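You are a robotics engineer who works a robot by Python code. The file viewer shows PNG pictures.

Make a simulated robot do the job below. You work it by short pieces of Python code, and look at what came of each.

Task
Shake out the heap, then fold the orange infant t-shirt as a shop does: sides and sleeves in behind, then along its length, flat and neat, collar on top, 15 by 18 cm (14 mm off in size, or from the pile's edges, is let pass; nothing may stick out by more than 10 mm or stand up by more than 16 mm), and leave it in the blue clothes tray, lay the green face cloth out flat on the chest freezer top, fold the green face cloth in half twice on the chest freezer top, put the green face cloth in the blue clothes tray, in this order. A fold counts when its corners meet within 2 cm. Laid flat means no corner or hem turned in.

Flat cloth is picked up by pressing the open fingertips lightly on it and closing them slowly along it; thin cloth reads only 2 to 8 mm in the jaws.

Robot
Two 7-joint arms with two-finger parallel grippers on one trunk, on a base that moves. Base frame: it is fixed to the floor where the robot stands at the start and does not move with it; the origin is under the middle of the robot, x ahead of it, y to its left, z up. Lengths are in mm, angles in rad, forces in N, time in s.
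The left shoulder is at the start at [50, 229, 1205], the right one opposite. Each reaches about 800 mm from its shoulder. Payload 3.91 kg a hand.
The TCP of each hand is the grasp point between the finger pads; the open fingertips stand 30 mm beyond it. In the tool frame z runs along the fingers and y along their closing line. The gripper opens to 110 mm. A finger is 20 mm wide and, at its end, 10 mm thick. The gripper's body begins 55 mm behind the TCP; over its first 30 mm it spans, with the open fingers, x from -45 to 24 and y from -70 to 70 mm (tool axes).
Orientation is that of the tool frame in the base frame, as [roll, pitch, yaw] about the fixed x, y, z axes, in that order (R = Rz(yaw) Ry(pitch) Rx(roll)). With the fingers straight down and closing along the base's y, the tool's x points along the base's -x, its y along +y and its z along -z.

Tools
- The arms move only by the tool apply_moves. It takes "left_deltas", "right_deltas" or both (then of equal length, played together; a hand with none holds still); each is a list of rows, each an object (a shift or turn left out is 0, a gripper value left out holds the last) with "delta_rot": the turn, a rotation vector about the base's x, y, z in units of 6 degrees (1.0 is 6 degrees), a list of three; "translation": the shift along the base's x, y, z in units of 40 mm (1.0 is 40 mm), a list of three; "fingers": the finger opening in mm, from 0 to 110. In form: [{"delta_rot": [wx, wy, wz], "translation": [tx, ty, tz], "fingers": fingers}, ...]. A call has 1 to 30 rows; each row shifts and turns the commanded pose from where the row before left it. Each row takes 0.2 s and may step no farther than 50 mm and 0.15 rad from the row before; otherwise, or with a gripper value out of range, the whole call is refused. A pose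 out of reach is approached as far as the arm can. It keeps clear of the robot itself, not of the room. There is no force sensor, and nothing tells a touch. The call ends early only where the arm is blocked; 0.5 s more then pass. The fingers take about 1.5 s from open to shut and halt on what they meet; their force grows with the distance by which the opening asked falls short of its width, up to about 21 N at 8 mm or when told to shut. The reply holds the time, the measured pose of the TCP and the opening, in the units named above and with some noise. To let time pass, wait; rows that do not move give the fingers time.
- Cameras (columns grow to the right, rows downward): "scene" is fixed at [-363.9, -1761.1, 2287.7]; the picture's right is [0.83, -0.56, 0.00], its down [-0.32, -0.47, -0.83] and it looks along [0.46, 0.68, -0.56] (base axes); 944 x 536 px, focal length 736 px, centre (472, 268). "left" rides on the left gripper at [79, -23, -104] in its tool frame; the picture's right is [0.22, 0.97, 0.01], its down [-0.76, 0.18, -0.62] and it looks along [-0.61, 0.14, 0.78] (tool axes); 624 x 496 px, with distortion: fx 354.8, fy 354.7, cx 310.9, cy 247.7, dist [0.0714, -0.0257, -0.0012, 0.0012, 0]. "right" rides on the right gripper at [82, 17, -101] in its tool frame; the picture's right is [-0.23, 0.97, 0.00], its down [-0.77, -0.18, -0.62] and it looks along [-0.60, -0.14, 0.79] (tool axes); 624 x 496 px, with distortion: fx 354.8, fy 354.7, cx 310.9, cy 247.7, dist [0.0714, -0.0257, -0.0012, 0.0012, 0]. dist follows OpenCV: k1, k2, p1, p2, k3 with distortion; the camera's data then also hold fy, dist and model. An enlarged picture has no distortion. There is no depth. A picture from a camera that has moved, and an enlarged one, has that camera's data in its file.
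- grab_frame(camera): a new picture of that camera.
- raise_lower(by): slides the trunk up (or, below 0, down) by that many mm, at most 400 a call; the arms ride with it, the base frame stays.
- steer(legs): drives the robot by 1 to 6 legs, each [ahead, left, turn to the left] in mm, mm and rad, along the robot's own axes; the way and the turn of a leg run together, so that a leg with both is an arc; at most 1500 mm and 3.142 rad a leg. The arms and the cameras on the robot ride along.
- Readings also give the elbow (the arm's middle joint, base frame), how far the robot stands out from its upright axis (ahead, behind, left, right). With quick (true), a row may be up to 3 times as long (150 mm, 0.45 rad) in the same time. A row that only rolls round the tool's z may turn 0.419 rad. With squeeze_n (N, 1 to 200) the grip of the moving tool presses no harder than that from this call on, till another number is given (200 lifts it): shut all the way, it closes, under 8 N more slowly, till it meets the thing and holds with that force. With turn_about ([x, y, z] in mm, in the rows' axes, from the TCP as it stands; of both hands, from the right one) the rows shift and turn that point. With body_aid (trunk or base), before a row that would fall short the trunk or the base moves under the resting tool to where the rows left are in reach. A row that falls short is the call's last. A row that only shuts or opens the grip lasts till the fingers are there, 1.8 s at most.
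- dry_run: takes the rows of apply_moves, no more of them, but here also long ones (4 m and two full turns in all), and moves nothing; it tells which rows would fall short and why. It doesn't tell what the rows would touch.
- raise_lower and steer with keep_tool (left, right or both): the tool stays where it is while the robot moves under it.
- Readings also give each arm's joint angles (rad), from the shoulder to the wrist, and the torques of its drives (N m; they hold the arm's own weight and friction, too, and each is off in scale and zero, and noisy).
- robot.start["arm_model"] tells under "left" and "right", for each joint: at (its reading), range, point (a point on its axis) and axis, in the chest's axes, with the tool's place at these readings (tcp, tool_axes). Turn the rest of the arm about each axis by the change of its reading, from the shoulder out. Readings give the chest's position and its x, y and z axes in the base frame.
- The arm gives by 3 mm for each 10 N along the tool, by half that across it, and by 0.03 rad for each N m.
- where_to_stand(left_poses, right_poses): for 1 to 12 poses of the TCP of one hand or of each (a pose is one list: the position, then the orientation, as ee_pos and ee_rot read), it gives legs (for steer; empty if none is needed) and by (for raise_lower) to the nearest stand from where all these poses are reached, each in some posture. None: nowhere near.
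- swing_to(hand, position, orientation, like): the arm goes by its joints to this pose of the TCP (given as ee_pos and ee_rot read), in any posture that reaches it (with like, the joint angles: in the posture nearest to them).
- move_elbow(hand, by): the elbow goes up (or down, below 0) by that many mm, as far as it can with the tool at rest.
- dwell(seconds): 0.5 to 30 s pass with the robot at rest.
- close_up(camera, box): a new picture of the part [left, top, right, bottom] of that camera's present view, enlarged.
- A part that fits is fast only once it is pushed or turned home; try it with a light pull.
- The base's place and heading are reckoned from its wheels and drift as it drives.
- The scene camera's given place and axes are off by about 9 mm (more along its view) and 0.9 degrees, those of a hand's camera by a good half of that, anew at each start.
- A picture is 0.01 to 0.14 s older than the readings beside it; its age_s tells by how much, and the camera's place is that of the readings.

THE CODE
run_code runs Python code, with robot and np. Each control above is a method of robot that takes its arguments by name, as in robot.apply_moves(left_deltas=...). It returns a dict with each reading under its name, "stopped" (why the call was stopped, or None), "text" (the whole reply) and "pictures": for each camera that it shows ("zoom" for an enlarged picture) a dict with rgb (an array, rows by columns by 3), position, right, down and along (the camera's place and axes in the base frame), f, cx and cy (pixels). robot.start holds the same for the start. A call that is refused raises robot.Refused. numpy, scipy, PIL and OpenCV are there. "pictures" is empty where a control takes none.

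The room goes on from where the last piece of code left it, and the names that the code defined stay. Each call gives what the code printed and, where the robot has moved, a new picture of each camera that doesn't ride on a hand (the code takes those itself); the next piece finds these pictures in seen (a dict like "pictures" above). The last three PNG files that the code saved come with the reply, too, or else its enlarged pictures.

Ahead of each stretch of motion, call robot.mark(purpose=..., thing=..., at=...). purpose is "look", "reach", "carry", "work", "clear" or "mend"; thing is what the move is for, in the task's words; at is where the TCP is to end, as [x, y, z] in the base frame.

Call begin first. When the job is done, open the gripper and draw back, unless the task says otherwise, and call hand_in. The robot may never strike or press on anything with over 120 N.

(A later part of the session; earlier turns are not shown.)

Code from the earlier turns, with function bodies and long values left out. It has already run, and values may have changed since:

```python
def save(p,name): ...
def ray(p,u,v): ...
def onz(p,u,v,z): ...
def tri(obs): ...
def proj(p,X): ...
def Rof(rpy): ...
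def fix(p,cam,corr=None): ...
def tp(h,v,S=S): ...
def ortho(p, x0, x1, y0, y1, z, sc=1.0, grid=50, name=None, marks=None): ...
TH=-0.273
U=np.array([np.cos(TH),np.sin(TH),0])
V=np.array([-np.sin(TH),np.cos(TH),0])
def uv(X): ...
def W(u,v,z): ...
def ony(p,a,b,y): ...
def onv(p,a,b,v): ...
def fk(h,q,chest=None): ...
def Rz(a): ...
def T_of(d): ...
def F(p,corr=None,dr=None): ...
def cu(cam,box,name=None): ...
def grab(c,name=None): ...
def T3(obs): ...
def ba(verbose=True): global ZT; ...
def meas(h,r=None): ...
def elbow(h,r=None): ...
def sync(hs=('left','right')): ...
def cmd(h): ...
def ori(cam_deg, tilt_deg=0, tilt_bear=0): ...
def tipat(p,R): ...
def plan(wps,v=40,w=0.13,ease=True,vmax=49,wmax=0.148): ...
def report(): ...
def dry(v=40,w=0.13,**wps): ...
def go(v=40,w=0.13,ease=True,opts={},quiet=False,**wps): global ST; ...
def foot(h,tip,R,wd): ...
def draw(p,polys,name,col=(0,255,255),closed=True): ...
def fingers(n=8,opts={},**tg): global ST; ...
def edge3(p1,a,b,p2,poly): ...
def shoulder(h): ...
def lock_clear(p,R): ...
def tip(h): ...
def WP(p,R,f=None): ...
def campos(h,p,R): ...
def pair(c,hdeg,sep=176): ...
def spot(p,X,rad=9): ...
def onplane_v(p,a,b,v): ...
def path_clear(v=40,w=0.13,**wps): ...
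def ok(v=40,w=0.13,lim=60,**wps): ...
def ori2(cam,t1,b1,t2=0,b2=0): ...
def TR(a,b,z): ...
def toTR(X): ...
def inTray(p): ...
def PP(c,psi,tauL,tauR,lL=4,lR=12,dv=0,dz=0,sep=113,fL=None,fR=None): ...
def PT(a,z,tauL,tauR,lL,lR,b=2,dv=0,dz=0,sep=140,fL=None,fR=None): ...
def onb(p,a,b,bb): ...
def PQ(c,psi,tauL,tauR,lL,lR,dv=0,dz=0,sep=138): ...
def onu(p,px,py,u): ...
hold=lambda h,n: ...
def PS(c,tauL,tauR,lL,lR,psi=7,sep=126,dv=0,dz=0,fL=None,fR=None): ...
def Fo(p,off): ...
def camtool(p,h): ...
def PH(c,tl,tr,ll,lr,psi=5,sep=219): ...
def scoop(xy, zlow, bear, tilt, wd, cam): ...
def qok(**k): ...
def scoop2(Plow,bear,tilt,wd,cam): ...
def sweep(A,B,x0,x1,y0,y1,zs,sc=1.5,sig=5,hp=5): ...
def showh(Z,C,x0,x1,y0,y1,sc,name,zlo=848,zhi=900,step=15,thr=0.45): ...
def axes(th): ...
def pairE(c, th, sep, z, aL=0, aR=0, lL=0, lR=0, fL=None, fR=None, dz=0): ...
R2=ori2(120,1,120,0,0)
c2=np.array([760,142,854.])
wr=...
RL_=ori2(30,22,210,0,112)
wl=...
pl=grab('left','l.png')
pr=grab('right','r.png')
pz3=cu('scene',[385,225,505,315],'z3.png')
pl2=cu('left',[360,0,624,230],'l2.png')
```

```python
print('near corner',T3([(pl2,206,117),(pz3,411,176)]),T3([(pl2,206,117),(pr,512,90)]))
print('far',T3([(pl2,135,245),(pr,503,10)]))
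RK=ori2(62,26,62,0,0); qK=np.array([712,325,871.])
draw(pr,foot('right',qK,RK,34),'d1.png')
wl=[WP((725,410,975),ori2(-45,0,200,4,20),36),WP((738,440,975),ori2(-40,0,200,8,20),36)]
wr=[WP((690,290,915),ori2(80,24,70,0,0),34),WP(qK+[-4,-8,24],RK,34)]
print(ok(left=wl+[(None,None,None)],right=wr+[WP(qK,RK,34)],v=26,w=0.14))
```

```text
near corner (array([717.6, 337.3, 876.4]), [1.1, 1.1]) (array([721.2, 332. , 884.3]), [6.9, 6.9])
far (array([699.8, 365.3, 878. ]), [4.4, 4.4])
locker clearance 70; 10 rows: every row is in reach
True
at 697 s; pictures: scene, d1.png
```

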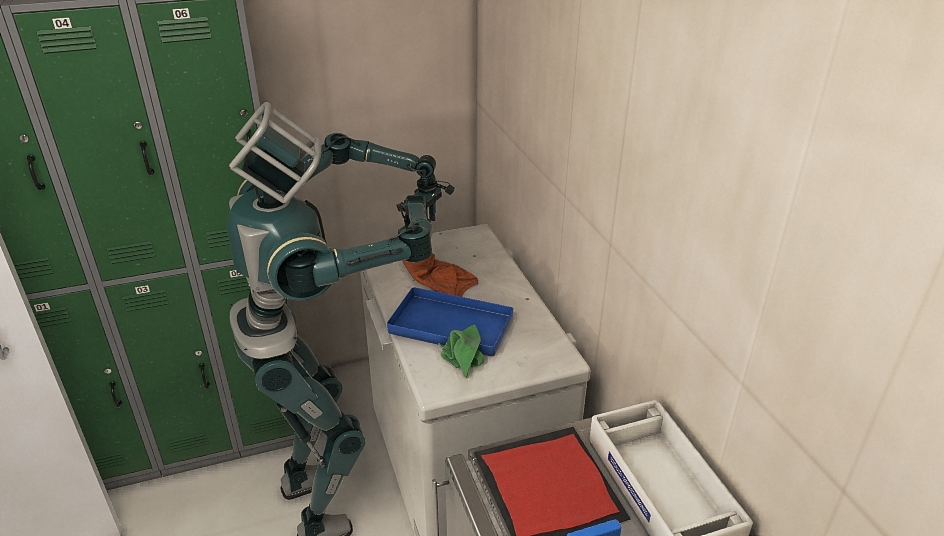

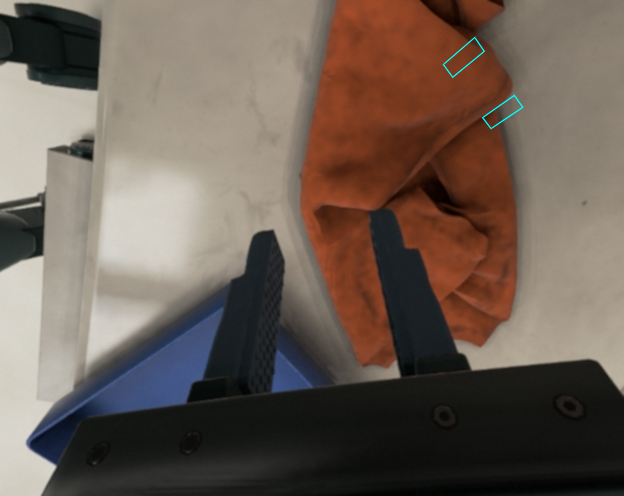

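```python
robot.mark(purpose='mend',thing='near hem corner of the orange infant t-shirt',at=W(*tipat(qK,RK)).tolist())
wr=[WP((680,280,935),ori2(85,22,72,0,0),34),WP(qK+[-8,-14,40],RK,34)]
go(left=wl,right=wr,v=26,w=0.14)
pl=grab('left','l.png'); pr=grab('right','r.png')
draw(pr,foot('right',qK,RK,34),'d1.png')
```

```text
left tcp [ 734.   438.3 1003.7] err [-0.1 -0.3 -1. ] rot 0.005 w 35.2 elb [ 429.  520. 1253.] q [1.792, 0.593, -2.037, 1.148, -1.358, 1.236, -0.288] tq [16.42, -0.66, 5.51, -1.95, -0.24, -0.18, 0.15]
right tcp [697.5 297.9 937.7] err [-0.4 -1.5 -0.3] rot 0.005 w 34.3 elb [ 524.  -37. 1171.] q [1.477, -0.106, -1.773, 0.953, -1.574, 0.908, 0.099] tq [15.03, 0.0, 5.83, -0.04, -0.08, -0.69, -0.09]
t 698.8 chest z 1203.6
at 699 s; pictures: scene, l.png, r.png, d1.png
```

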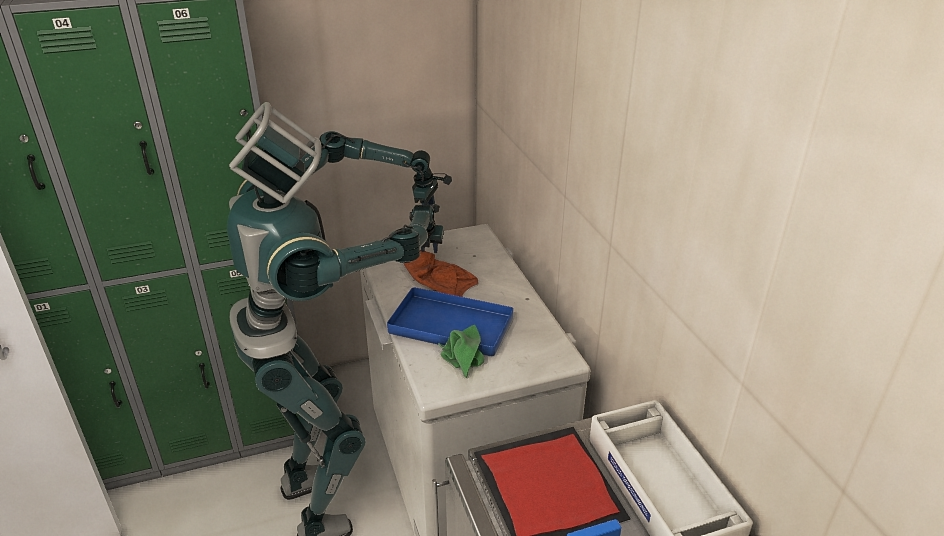

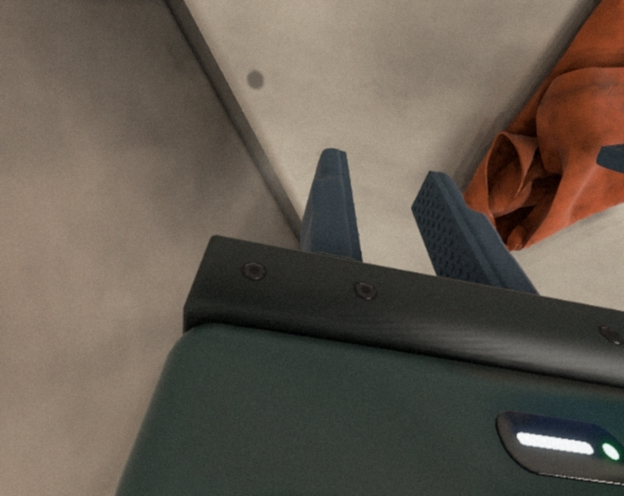

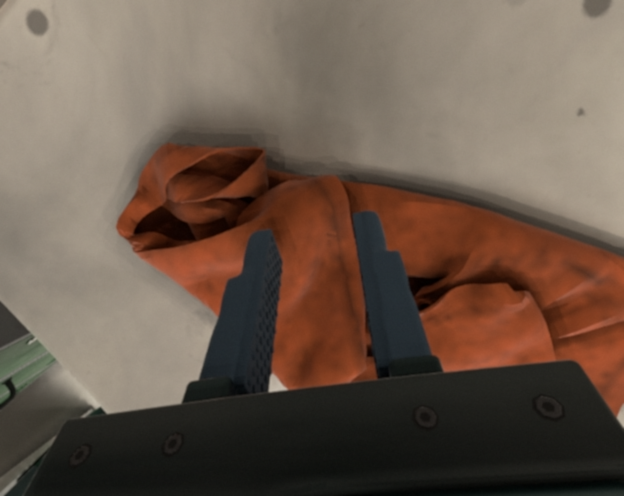

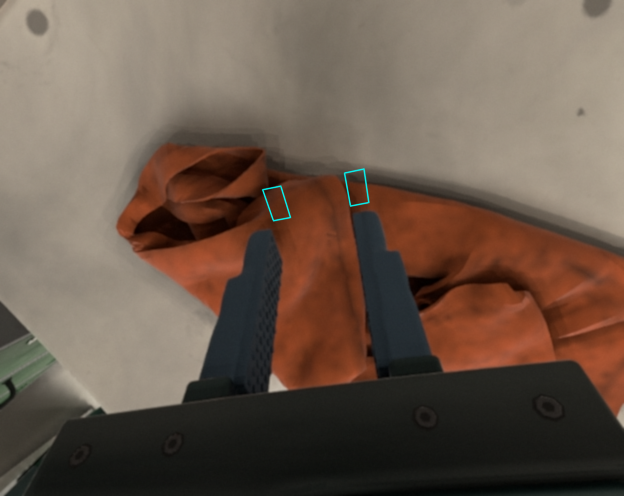

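```python
qK=np.array([712,321,870.])
go(right=[WP(qK+[-3,-6,16],RK,34),WP(qK,RK,34)],v=14,quiet=True)
fingers(7,right=0)
wr=[WP((700,325,905),ori2(66,24,66,0,0)),WP((650,335,955),ori2(85,22,80,0,0)),WP((600,338,960),ori2(105,20,90,0,0))]
if ok(right=wr,v=22): go(right=wr,v=22)
pl=grab('left','l.png'); pr=grab('right','r.png')
```

```text
left tcp [ 733.9  437.9 1004. ] err [-0.2 -0.7 -0.7] rot 0.006 w 35.2 elb [ 429.  520. 1254.] q [1.792, 0.593, -2.037, 1.148, -1.358, 1.236, -0.288] tq [15.6, -1.23, 5.69, -2.07, -0.2, -0.11, 0.1]
right tcp [704.6 308.2 897.2] err [-1.2 -1.2  0.2] rot 0.006 w 2.9 elb [ 511.  -13. 1143.] q [1.382, -0.192, -1.78, 0.77, -1.571, 0.866, -0.009] tq [15.06, -0.74, 5.15, -0.27, 0.04, -0.56, -0.15]
t 703.3 chest z 1203.6
locker clearance 999; 9 rows: every row is in reach
left tcp [ 734.   437.9 1004. ] err [-0.1 -0.7 -0.7] rot 0.006 w 35.2 elb [ 428.  520. 1253.] q [1.794, 0.593, -2.037, 1.148, -1.358, 1.237, -0.288] tq [15.23, -0.6, 5.78, -2.18, -0.19, -0.12, 0.11]
right tcp [599.3 326.1 988.2] err [-0.7 -1.6  0. ] rot 0.003 w 2.6 elb [ 523.  -28. 1201.] q [1.574, -0.138, -1.702, 1.147, -1.438, 1.112, -0.476] tq [13.58, 0.47, 6.86, -0.21, 0.14, -0.6, -0.09]
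t 705.6 chest z 1202.6
at 706 s; pictures: scene, l.png, r.png
```

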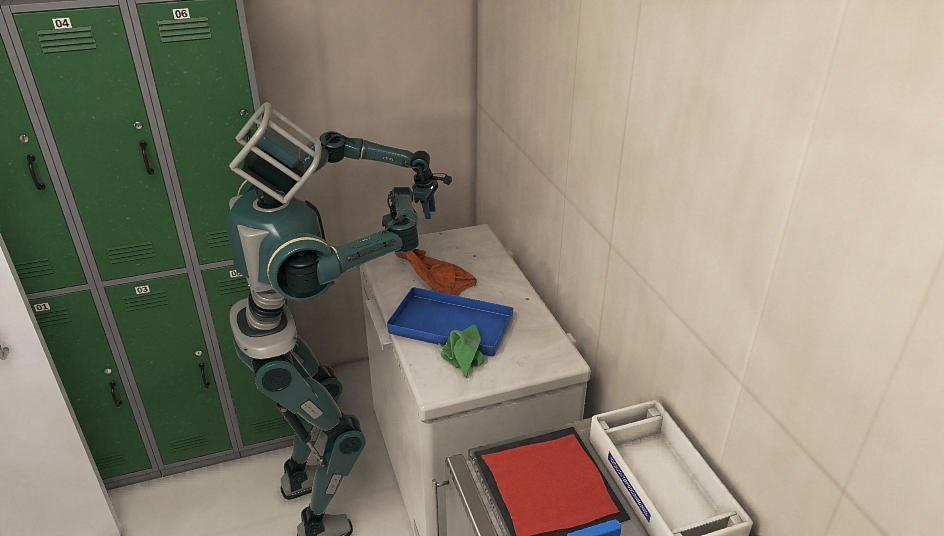

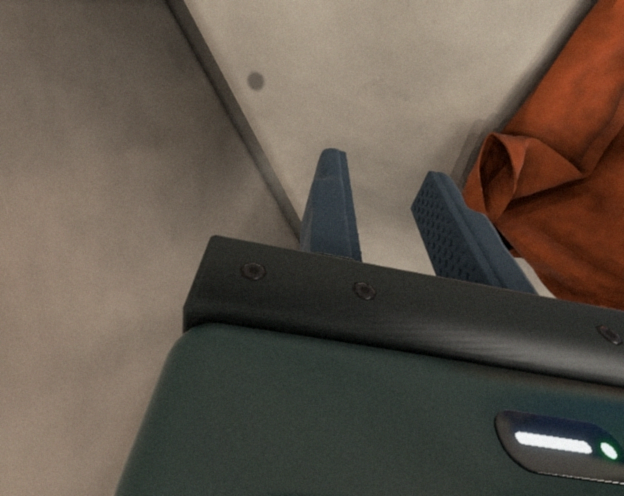

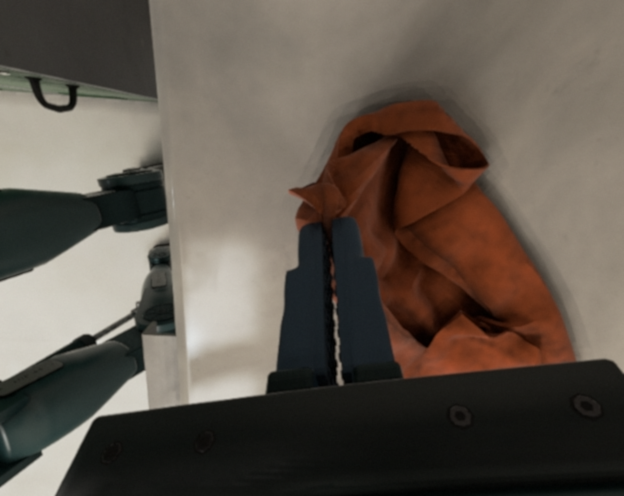

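```python
RQ=ori2(130,14,95,0,0)
wr=[WP((555,328,925),ori2(120,16,92,0,0)),WP((524,316,872),RQ)]
wl=[WP((722,410,955),ori2(-50,0,200,4,20),34),WP((704,375,925),ori2(-60,0,200,0,20),32)]
robot.mark(purpose='mend',thing='hem corners of the orange infant t-shirt, laid out flat',at=W(524,310,901).tolist())
if ok(left=wl,right=wr,v=22): go(left=wl,right=wr,v=22)
pl=grab('left','l.png'); pr=grab('right','r.png')
ortho(F(pl),520,780,220,480,862,2.8,grid=20,name='ol.png');
```

```text
locker clearance 70; 7 rows: every row is in reach
left tcp [703.  374.  954.1] err [-1.  -1.  -0.9] rot 0.003 w 32.3 elb [ 445.  501. 1232.] q [1.707, 0.517, -2.03, 1.204, -1.309, 1.253, -0.522] tq [15.96, -0.55, 5.54, -1.46, 0.01, -0.07, 0.1]
right tcp [523.8 307.2 901.6] err [-0.8 -1.5  0.5] rot 0.005 w 2.6 elb [ 521.  -25. 1171.] q [1.484, -0.147, -1.857, 1.356, -1.585, 1.045, -0.658] tq [11.96, -1.03, 6.65, -0.21, 0.05, -0.45, -0.16]
t 707.6 chest z 1203.4
at 708 s; pictures: scene, l.png, r.png, ol.png
```

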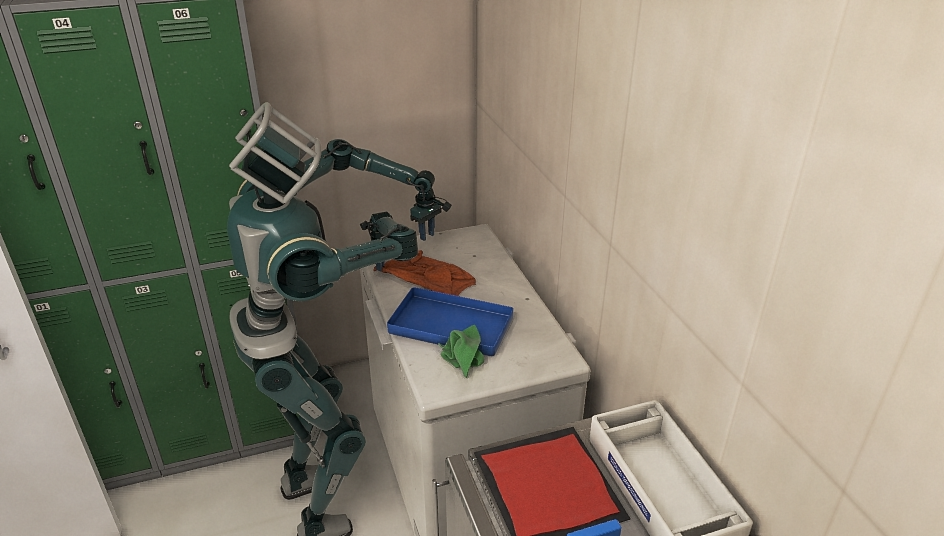

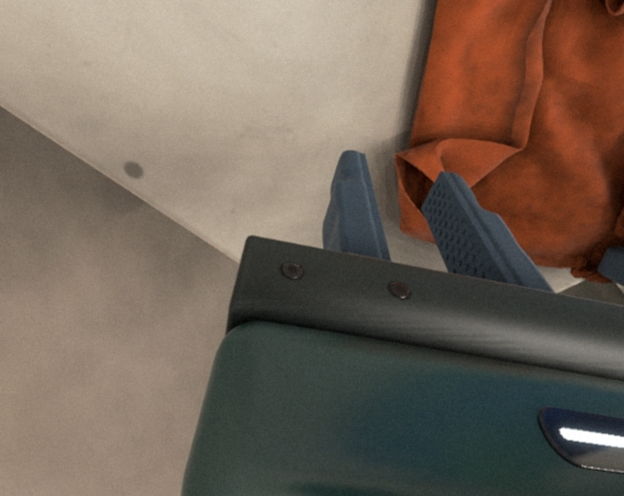

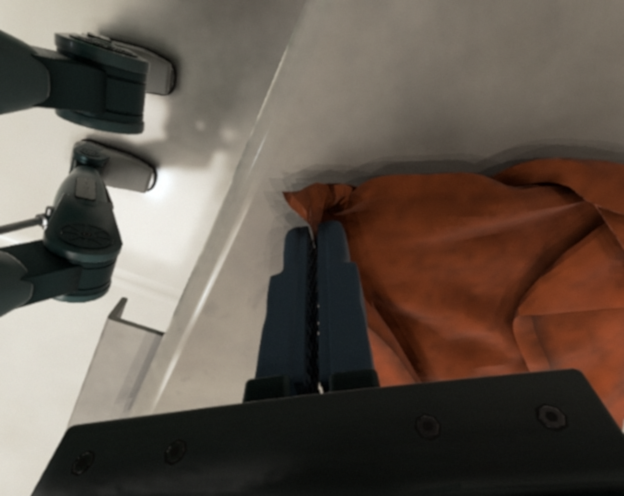

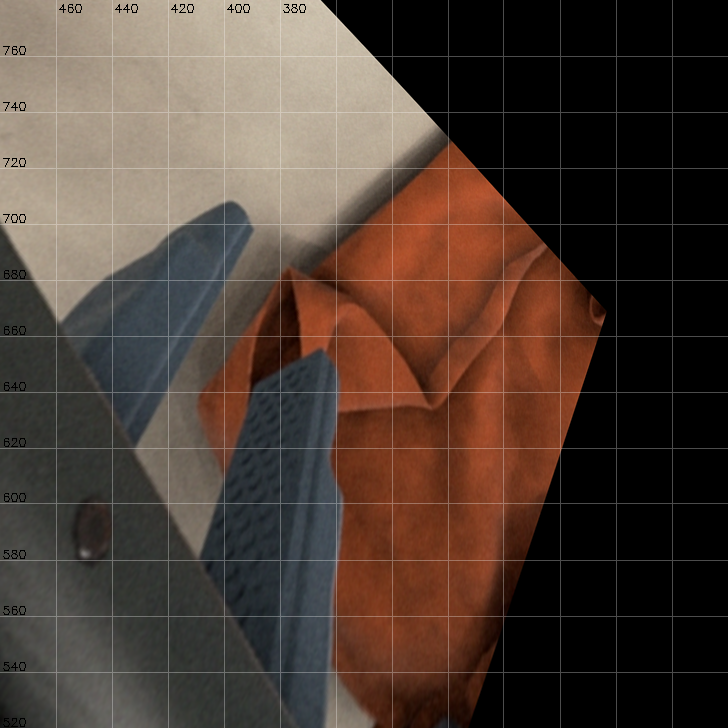

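```python
pz3=cu('scene',[385,230,455,283],'z3.png')
pl2=cu('left',[370,80,570,260],'l2.png')
```

```text
at 708 s; pictures: z3.png, l2.png
```

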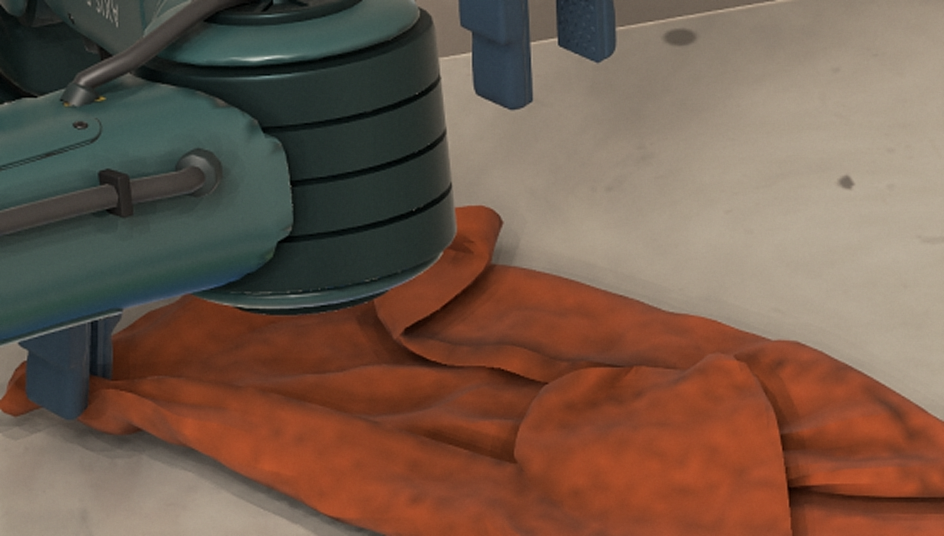

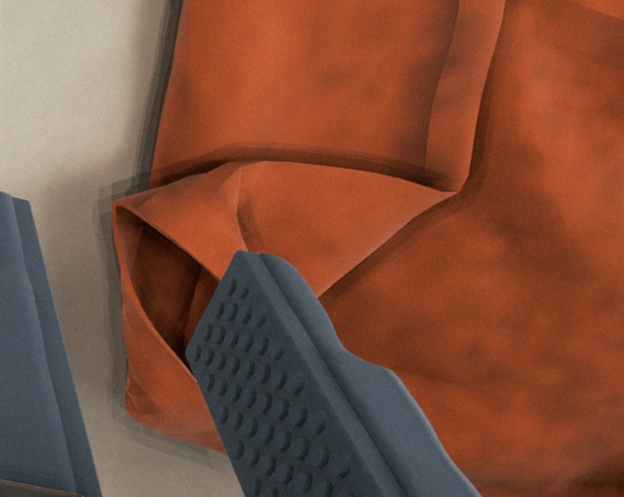

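```python
print(T3([(pl2,113,203),(pz3,487,207)]),T3([(pl2,245,163),(pz3,489,265)]),T3([(pl2,460,191),(pz3,398,338)]))
RF=ori2(-110,0,0,0,0); qF=np.array([684,366,865.])
draw(pl2,foot('left',qF,RF,34),'d1.png');draw(pz3,foot('left',qF,RF,34),'d2.png')
```

```text
(array([685.1, 377.9, 873. ]), [4.5, 4.5]) (array([674.7, 352.6, 868.5]), [0.3, 0.3]) (array([634.1, 325.3, 863.2]), [0.4, 0.4])
at 708 s; pictures: d1.png, d2.png
```

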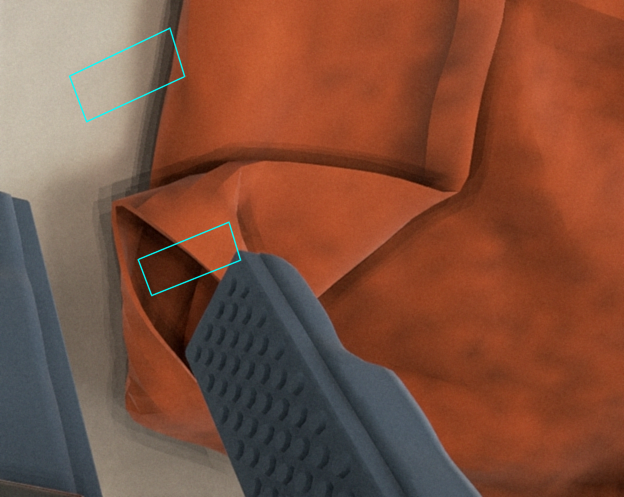

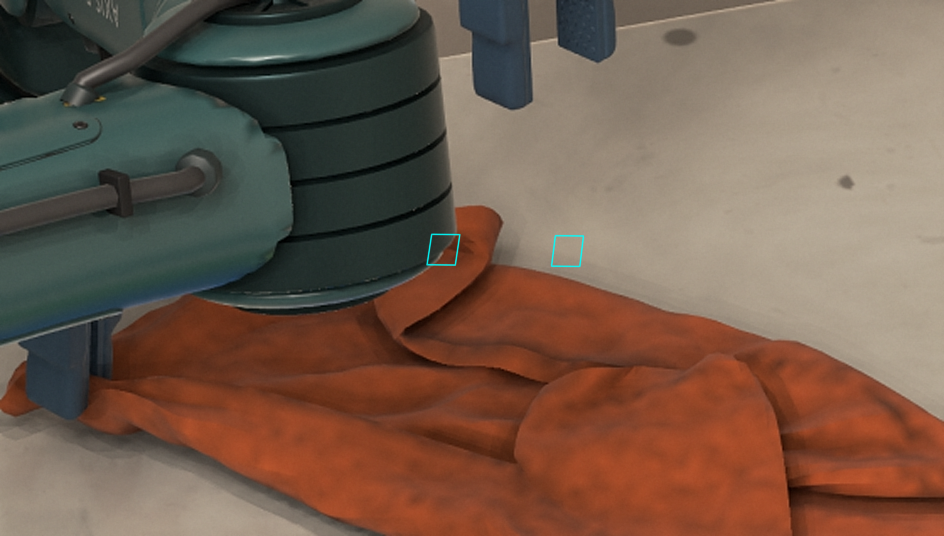

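```python
RF=ori2(-128,0,0,0,0); qF=np.array([677,372,863.])
wl=[WP(qF+[4,0,30],RF,38),WP(qF,RF,38)]
if ok(left=wl,v=[26,14],w=0.14):
    go(left=wl,v=[26,14],w=0.14,quiet=True)
    fingers(7,left=0)
    wl=[WP((682,385,895),ori2(-118,0,0,0,0)),WP((700,420,900),ori2(-90,0,0,0,0)),WP((712,442,876),ori2(-68,0,0,0,0))]
    if ok(left=wl,v=18,w=0.14): go(left=wl,v=18,w=0.14)
pl=grab('left','l.png'); pr=grab('right','r.png'); pz3=cu('scene',[375,220,495,310],'z3.png')
```

```text
locker clearance 71; 12 rows: every row is in reach
left tcp [676.6 371.9 891.7] err [-0.4 -0.1 -1.3] rot 0.006 w 1.8 elb [ 438.  513. 1199.] q [1.588, 0.565, -2.011, 1.297, -1.426, 1.159, -1.634] tq [15.12, 0.18, 5.84, -1.22, -0.05, 0.01, 0.08]
right tcp [523.8 307.3 901.5] err [-0.9 -1.4  0.4] rot 0.006 w 2.6 elb [ 521.  -25. 1171.] q [1.485, -0.147, -1.857, 1.356, -1.585, 1.047, -0.656] tq [12.55, -0.51, 6.87, 0.04, 0.05, -0.41, -0.14]
t 713.0 chest z 1202.5
locker clearance 69; 10 rows: every row is in reach
left tcp [711.3 441.3 904.9] err [-0.7 -0.7 -1.1] rot 0.004 w 1.8 elb [ 439.  513. 1200.] q [1.588, 0.562, -2.03, 1.035, -1.316, 1.196, -0.866] tq [16.09, 0.02, 5.08, -2.21, -0.17, -0.12, 0.08]
right tcp [523.8 307.3 901.4] err [-0.9 -1.4  0.3] rot 0.006 w 2.6 elb [ 521.  -25. 1171.] q [1.482, -0.147, -1.859, 1.354, -1.587, 1.044, -0.658] tq [12.59, -0.8, 6.85, 0.1, 0.08, -0.36, -0.15]
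t 715.4 chest z 1203.8
at 716 s; pictures: scene, l.png, r.png, z3.png
```

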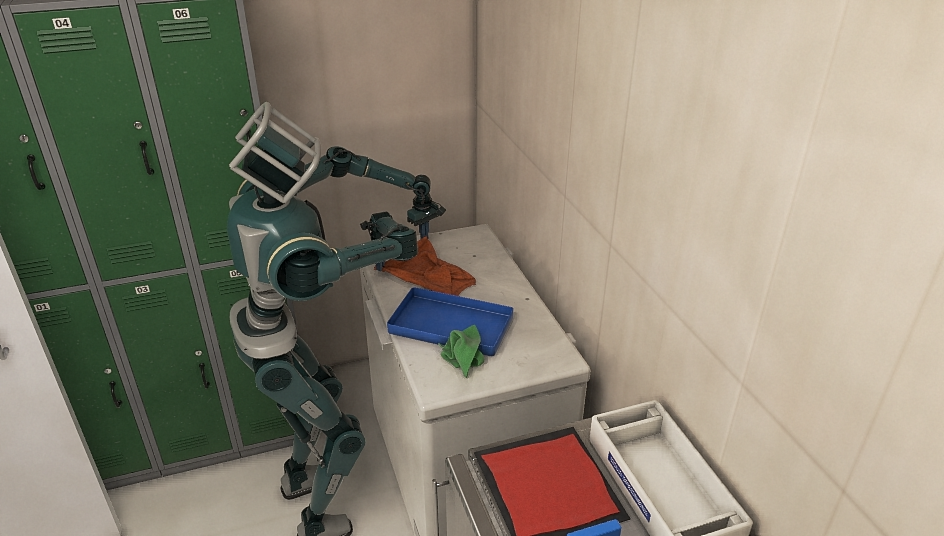

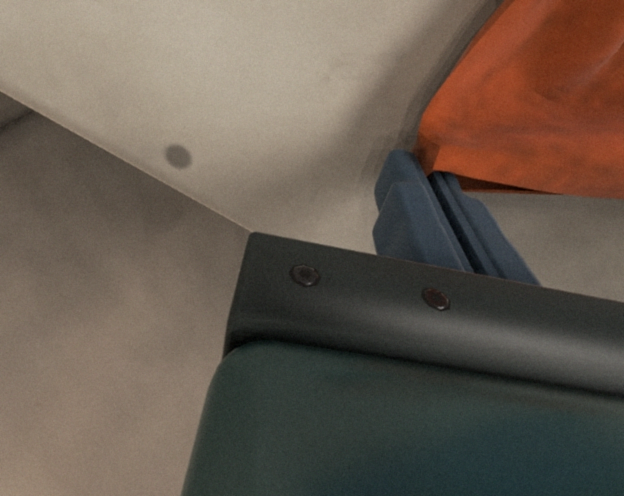

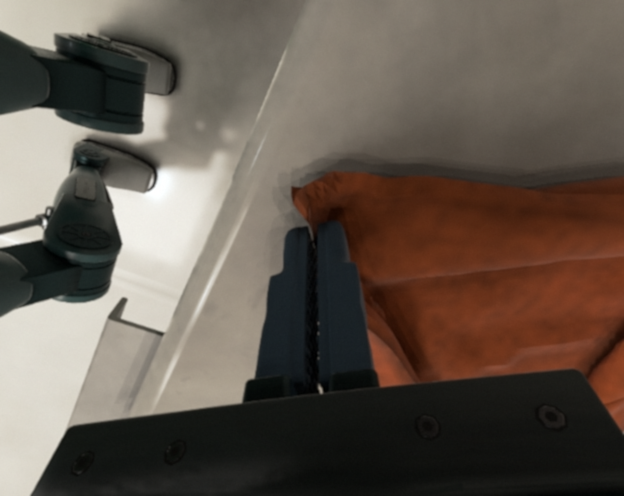

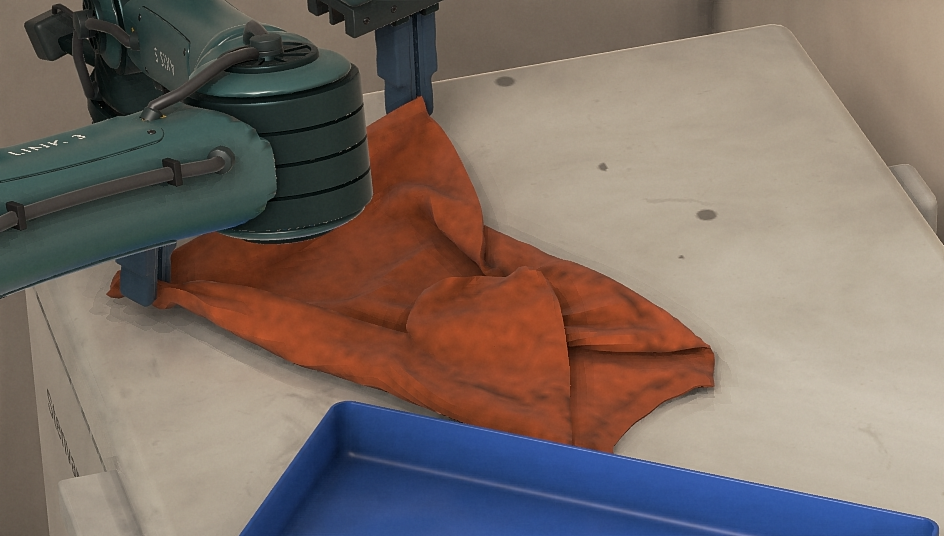

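```python
def orthoA(p,N,th,s0,s1,l0,l1,z,sc=2.2,grid=20,name=None):
    # rectified view in strip axes: up = +lat, left = +s
    ax,lat=axes(th); Rm=np.array([lat,ax,[0,0,1.]]); q=dict(p)
    for k in ('right','down','along'): q[k]=Rm@np.array(p[k])
    q['position']=Rm@(np.array(p['position'])-np.array([N[0],N[1],0]))
    return ortho(q,l0,l1,s0,s1,z,sc,grid=grid,name=name)
def SL(s,l,z,N=None,th=None):
    N=NK if N is None else N; ax,lat=axes(TH if th is None else th); return np.array([N[0],N[1],z])+s*ax+l*lat
def toSL(p):
    ax,lat=axes(TH); d=np.array(p)[:2]-np.array(NK); return np.array([d@ax[:2],d@lat[:2]])
NK=(780,105);TH=120
orthoA(F(pz3),NK,TH,-30,380,-150,150,857,2.2,name='os.png');
print(toSL(tip('left')),toSL(tip('right')))
```

```text
[-336.31478312 -181.55899746] [-169.9772833  -335.02507239]
at 716 s; pictures: os.png
```

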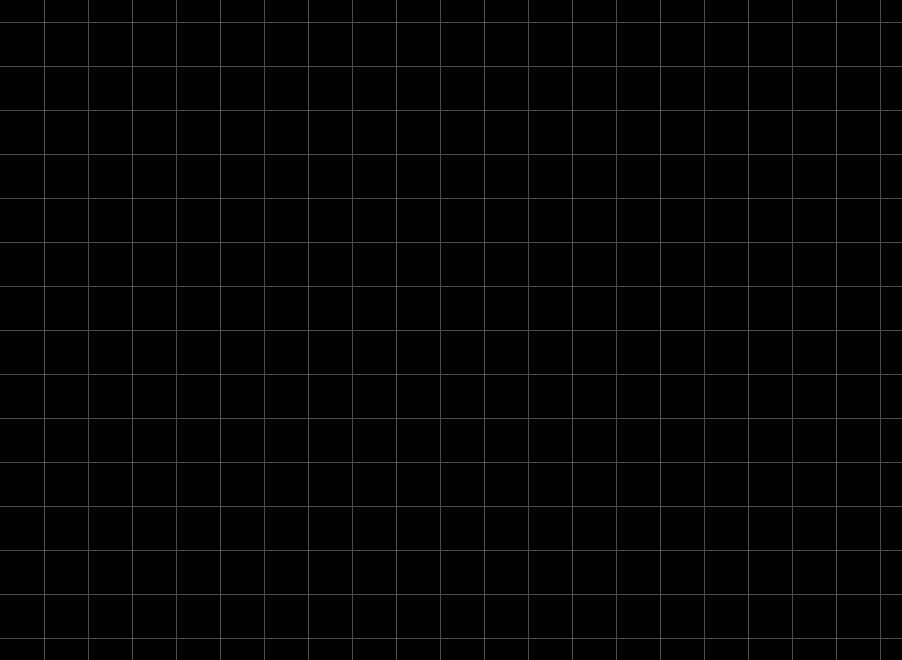

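```python
TH=float(np.arctan2(U[1],U[0])); print(TH,U,V)
def SL(s,l,z):
    ax,lat=axes(STH); return np.array([SN[0],SN[1],z])+s*ax+l*lat
def toSL(p):
    ax,lat=axes(STH); d=np.array(p)[:2]-np.array(SN); return np.array([d@ax[:2],d@lat[:2]])
SN=(780,105);STH=120
report()
# check that no other helper global was overwritten
import types
used=set()
for k,v in list(globals().items()):
    if isinstance(v,types.FunctionType) and v.__globals__ is globals():
        used|={n for n in v.__code__.co_names if n in globals() and not callable(globals()[n]) and not isinstance(globals()[n],types.ModuleType)}
print(used)
orthoA(F(pz3),SN,STH,-30,380,-150,150,857,2.2,name='os.png');
print(toSL(tip('left')),toSL(tip('right')))
```

```text
-0.273 [ 0.96296637 -0.26962154  0.        ] [0.26962154 0.96296637 0.        ]
left tcp [711.3 441.3 904.9] err [-0.7 -0.7 -1.1] rot 0.004 w 1.8 elb [ 439.  513. 1200.] q [1.588, 0.562, -2.03, 1.035, -1.316, 1.196, -0.866] tq [16.09, 0.02, 5.08, -2.21, -0.17, -0.12, 0.08]
right tcp [523.8 307.3 901.4] err [-0.9 -1.4  0.3] rot 0.006 w 2.6 elb [ 521.  -25. 1171.] q [1.482, -0.147, -1.859, 1.354, -1.587, 1.044, -0.658] tq [12.59, -0.8, 6.85, 0.1, 0.08, -0.36, -0.15]
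t 715.4 chest z 1203.8
{'PIV', 'PSI', 'r_', 'AM', 'TC', 'robot', 'CMD', 'DR', 'SN', 'ZZ', 'FING', 'OFFR', 'O', 'V', 'TA', 'STH', 'TH', 'ST', 'CUR', 'CORR', 'U', 'ZT'}
[325.85056108 109.61027254] [ 310.7313602  -116.20250337]
at 716 s; pictures: os.png
```

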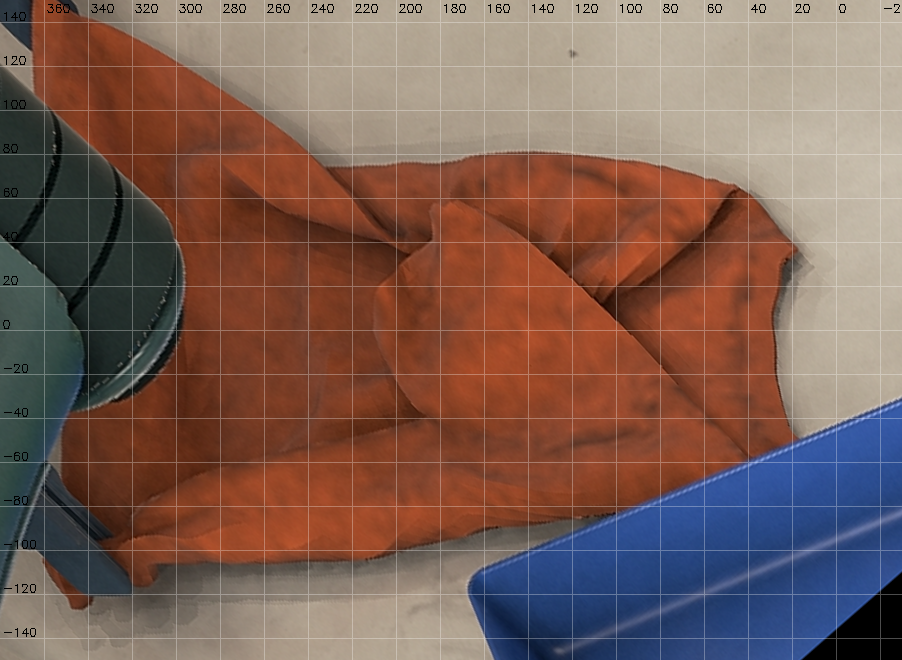

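```python
def RS(cam,al=0,la=0):
    # al: fingers point toward hem (+s); la: fingers point toward +lat
    return ori2(cam,al,STH,la,STH-90)
wl=[WP(SL(336,104,880),RS(-64,0,-2)),WP(SL(342,62,906),RS(-58,0,-12)),WP(SL(346,32,892),RS(-55,0,-20)),WP(SL(347,13,868),RS(-53,0,-25))]
wr=[WP(SL(314,-116,866)+[0,0,0],RQ),(None,None,None),(None,None,None),(None,None,None)]
robot.mark(purpose='work',thing='far side of the orange infant t-shirt, folded in behind',at=W(*wl[-1][0]).tolist())
if ok(left=wl,right=wr,v=16): go(left=wl,right=wr,v=16)
pl=grab('left','l.png'); pr=grab('right','r.png'); pz3=cu('scene',[375,220,495,310],'z3.png')
orthoA(F(pl),SN,STH,180,400,-130,110,858,2.8,name='ol.png');
```

```text
locker clearance 65; 9 rows: every row is in reach
left tcp [627.9 417.6 894.9] err [-0.8 -0.7 -0.3] rot 0.009 w 1.8 elb [ 427.  527. 1183.] q [1.52, 0.621, -1.983, 1.072, -1.066, 1.463, -0.688] tq [14.8, 0.01, 5.01, -1.29, 0.19, 0.26, 0.17]
right tcp [522.3 310.6 895.6] err [-0.9 -1.1  0.5] rot 0.005 w 2.6 elb [ 519.  -22. 1167.] q [1.47, -0.161, -1.866, 1.337, -1.592, 1.038, -0.66] tq [12.3, -0.72, 6.82, 0.05, 0.04, -0.4, -0.14]
t 717.8 chest z 1203.9
at 718 s; pictures: scene, r.png, z3.png, ol.png
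```

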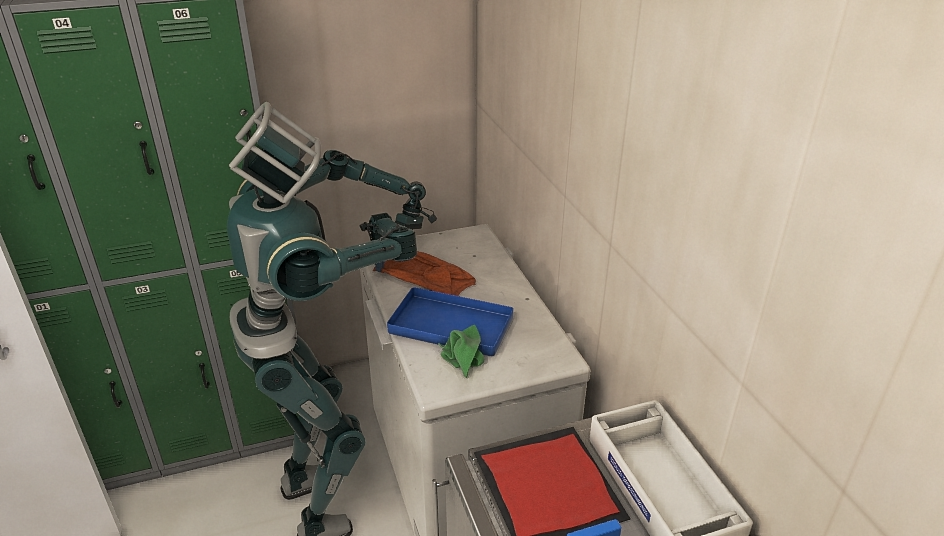

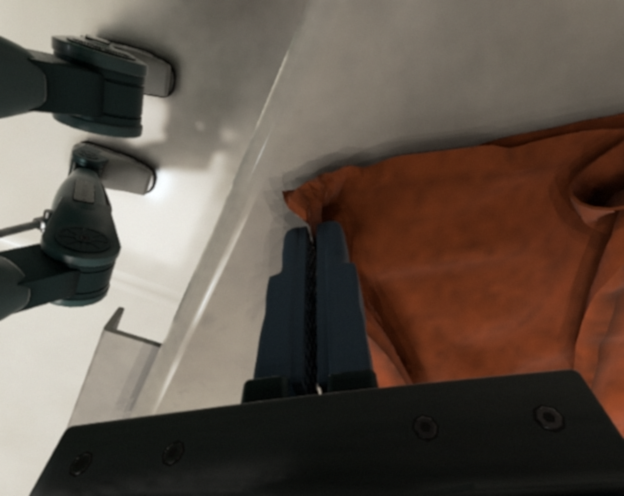

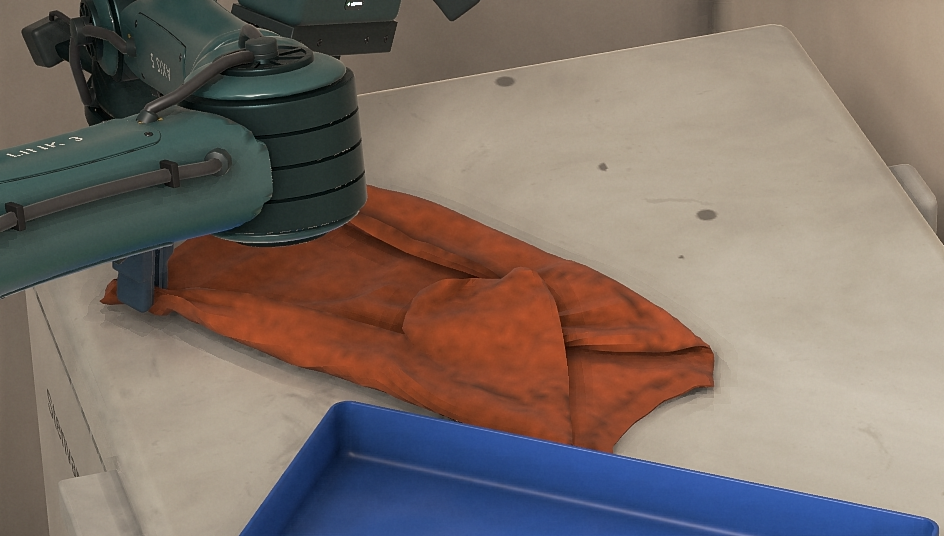

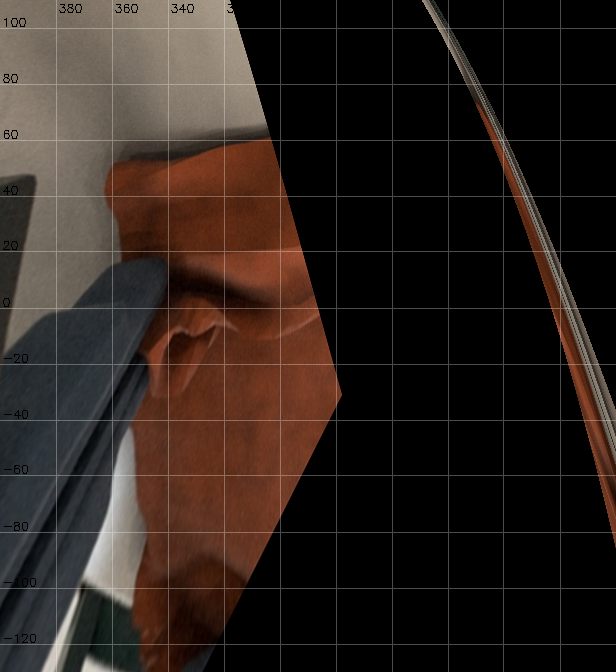

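```python
R6=RS(-53,0,-25)
wl=[WP(SL(343,6,866),R6,18),WP(SL(338,-16,867),RS(-53,0,-30),20)]
wl2=[WP(SL(338,-16,888),RS(-53,0,-30),28),WP(SL(335,40,925),RS(-30,0,-18),34),WP(SL(338,85,945),RS(10,0,-8),38)]
if ok(left=wl+wl2,v=[4,10,14,26,26],w=0.14):
    go(left=wl,v=[4,10],quiet=True)
    robot.mark(purpose='clear',thing='far side of the orange infant t-shirt',at=W(*wl2[-1][0]).tolist())
    go(left=wl2,v=[14,26,26],w=0.14)
pl=grab('left','l.png'); pr=grab('right','r.png')
orthoA(F(pl),SN,STH,180,400,-130,110,858,2.8,name='ol.png');
```

```text
locker clearance 64; 15 rows: every row is in reach
left tcp [687.1 441.6 974. ] err [-1.1 -0.7 -0.7] rot 0.005 w 37.8 elb [ 428.  521. 1247.] q [1.777, 0.593, -2.14, 1.094, -1.093, 1.354, 0.442] tq [14.92, -0.56, 5.19, -2.24, 0.05, 0.14, 0.07]
right tcp [522.3 310.7 895.6] err [-0.9 -1.   0.5] rot 0.005 w 2.6 elb [ 519.  -22. 1167.] q [1.471, -0.159, -1.864, 1.339, -1.59, 1.04, -0.658] tq [12.66, -0.53, 6.79, 0.1, 0.04, -0.41, -0.14]
t 722.5 chest z 1202.9
at 723 s; pictures: scene, l.png, r.png, ol.png
```

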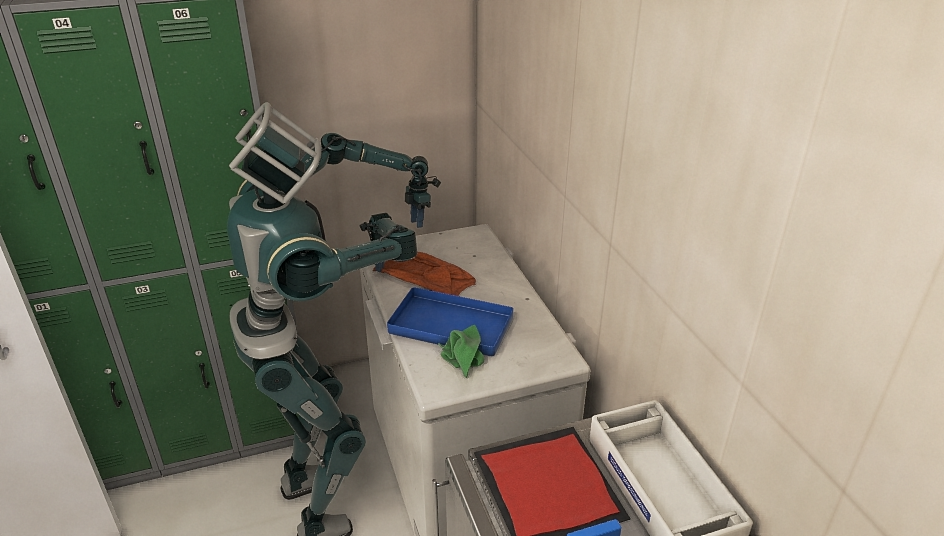

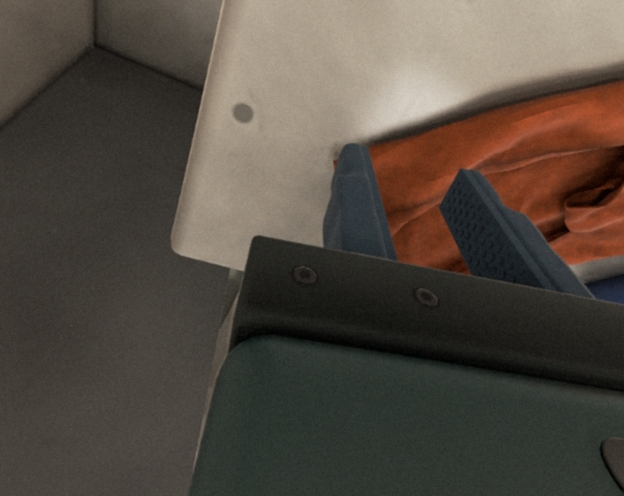

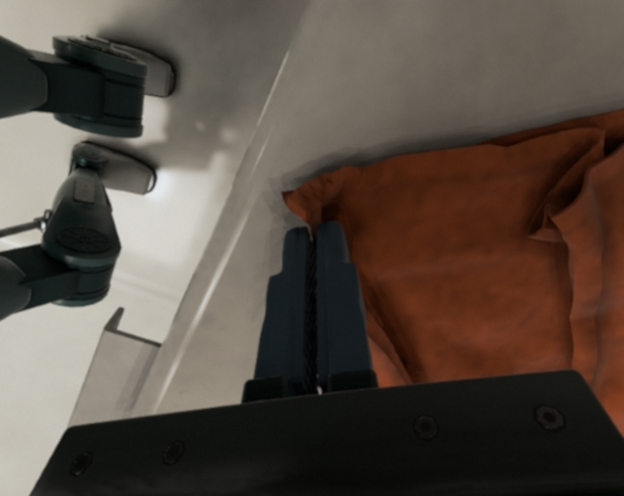

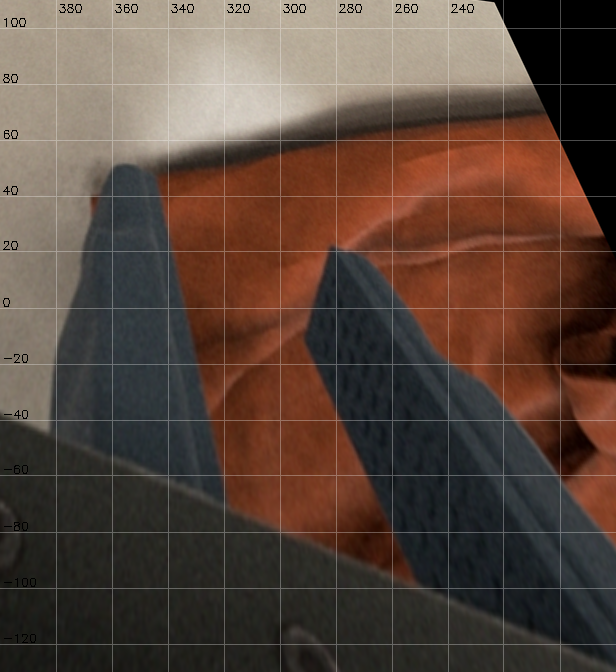

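```python
R7=RS(30,0,-20)
wl=[WP(SL(322,14,892),R7,34),WP(SL(322,10,859),R7,34),WP(SL(324,33,859),R7,34)]
robot.mark(purpose='work',thing='far hem flap of the orange infant t-shirt, set to width',at=W(*wl[-1][0]).tolist())
if ok(left=wl,v=[26,12,6]):
    go(left=wl[:2],v=[26,12],quiet=True); go(left=wl[2:],v=6)
pl=grab('left','l.png'); pr=grab('right','r.png')
orthoA(F(pl),SN,STH,180,400,-130,110,858,2.8,name='ol.png');
```

```text
locker clearance 66; 11 rows: every row is in reach
left tcp [654.4 406.6 886.7] err [-1.  -0.6 -0.5] rot 0.005 w 33.9 elb [ 446.  501. 1194.] q [1.578, 0.515, -2.143, 0.997, -0.974, 1.354, 0.742] tq [15.37, -0.44, 4.58, -2.03, 0.12, 0.3, 0.08]
right tcp [522.3 310.7 895.6] err [-0.9 -1.   0.5] rot 0.005 w 2.6 elb [ 519.  -22. 1167.] q [1.471, -0.159, -1.864, 1.339, -1.59, 1.038, -0.658] tq [12.47, -0.6, 6.77, 0.06, 0.04, -0.4, -0.15]
t 726.6 chest z 1202.9
at 727 s; pictures: scene, l.png, r.png, ol.png
```

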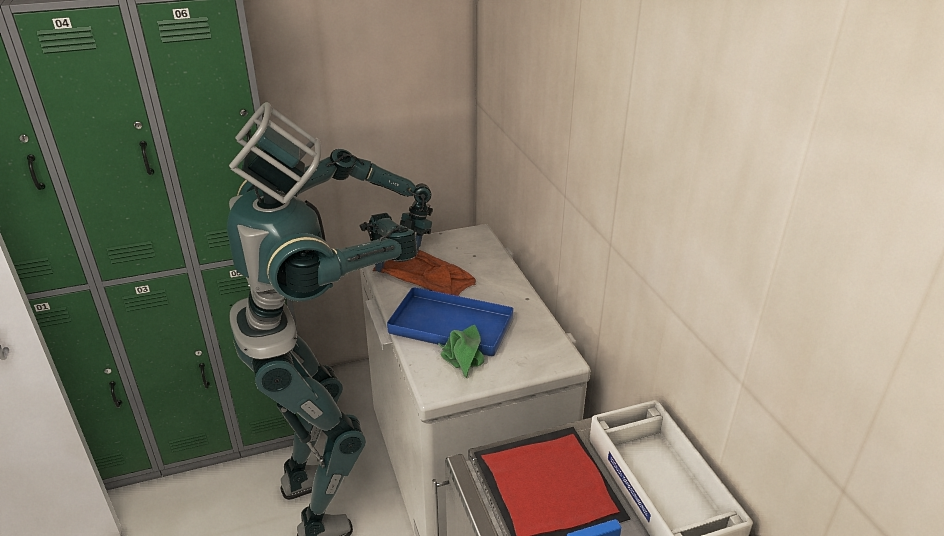

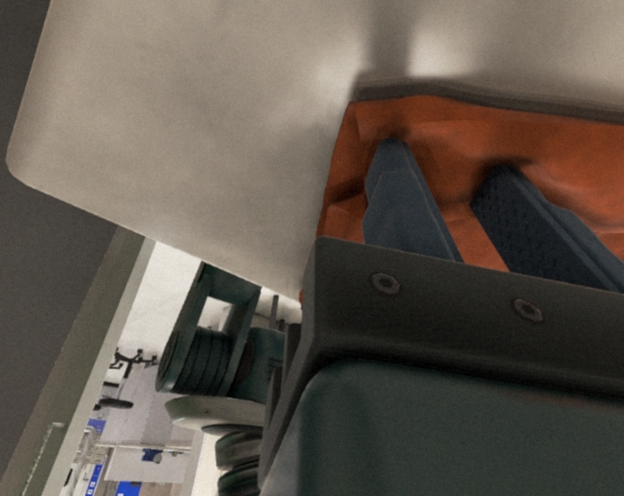

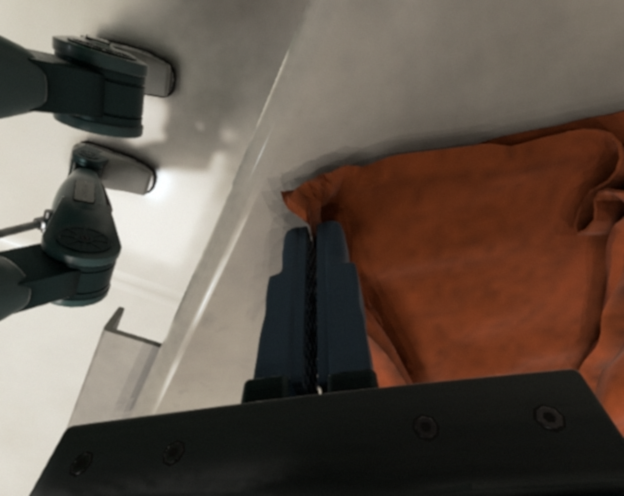

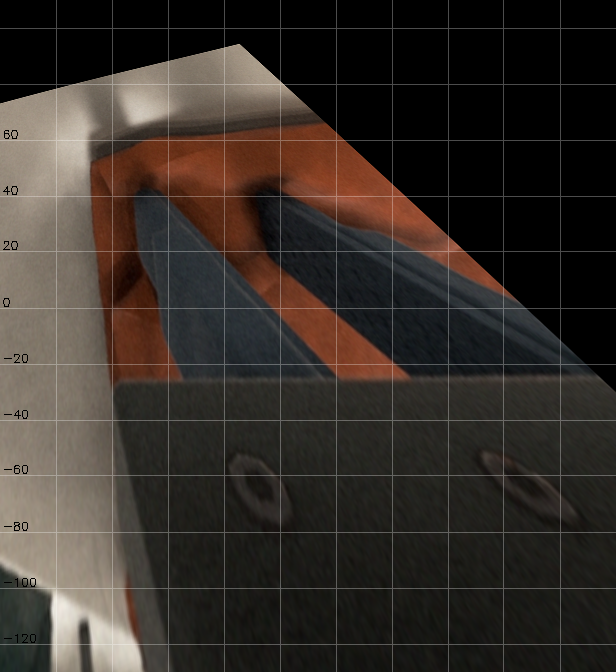

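```python
report()
p=cu('scene',[375,220,495,310],'s0.png')
pl=grab('left','l0.png'); pr=grab('right','r0.png')
import inspect
```

```text
left tcp [654.4 406.6 886.7] err [-1.  -0.6 -0.5] rot 0.005 w 33.9 elb [ 446.  501. 1194.] q [1.578, 0.515, -2.143, 0.997, -0.974, 1.354, 0.742] tq [15.37, -0.44, 4.58, -2.03, 0.12, 0.3, 0.08]
right tcp [522.3 310.7 895.6] err [-0.9 -1.   0.5] rot 0.005 w 2.6 elb [ 519.  -22. 1167.] q [1.471, -0.159, -1.864, 1.339, -1.59, 1.038, -0.658] tq [12.47, -0.6, 6.77, 0.06, 0.04, -0.4, -0.15]
t 726.6 chest z 1202.9
at 727 s; pictures: s0.png, l0.png, r0.png
```

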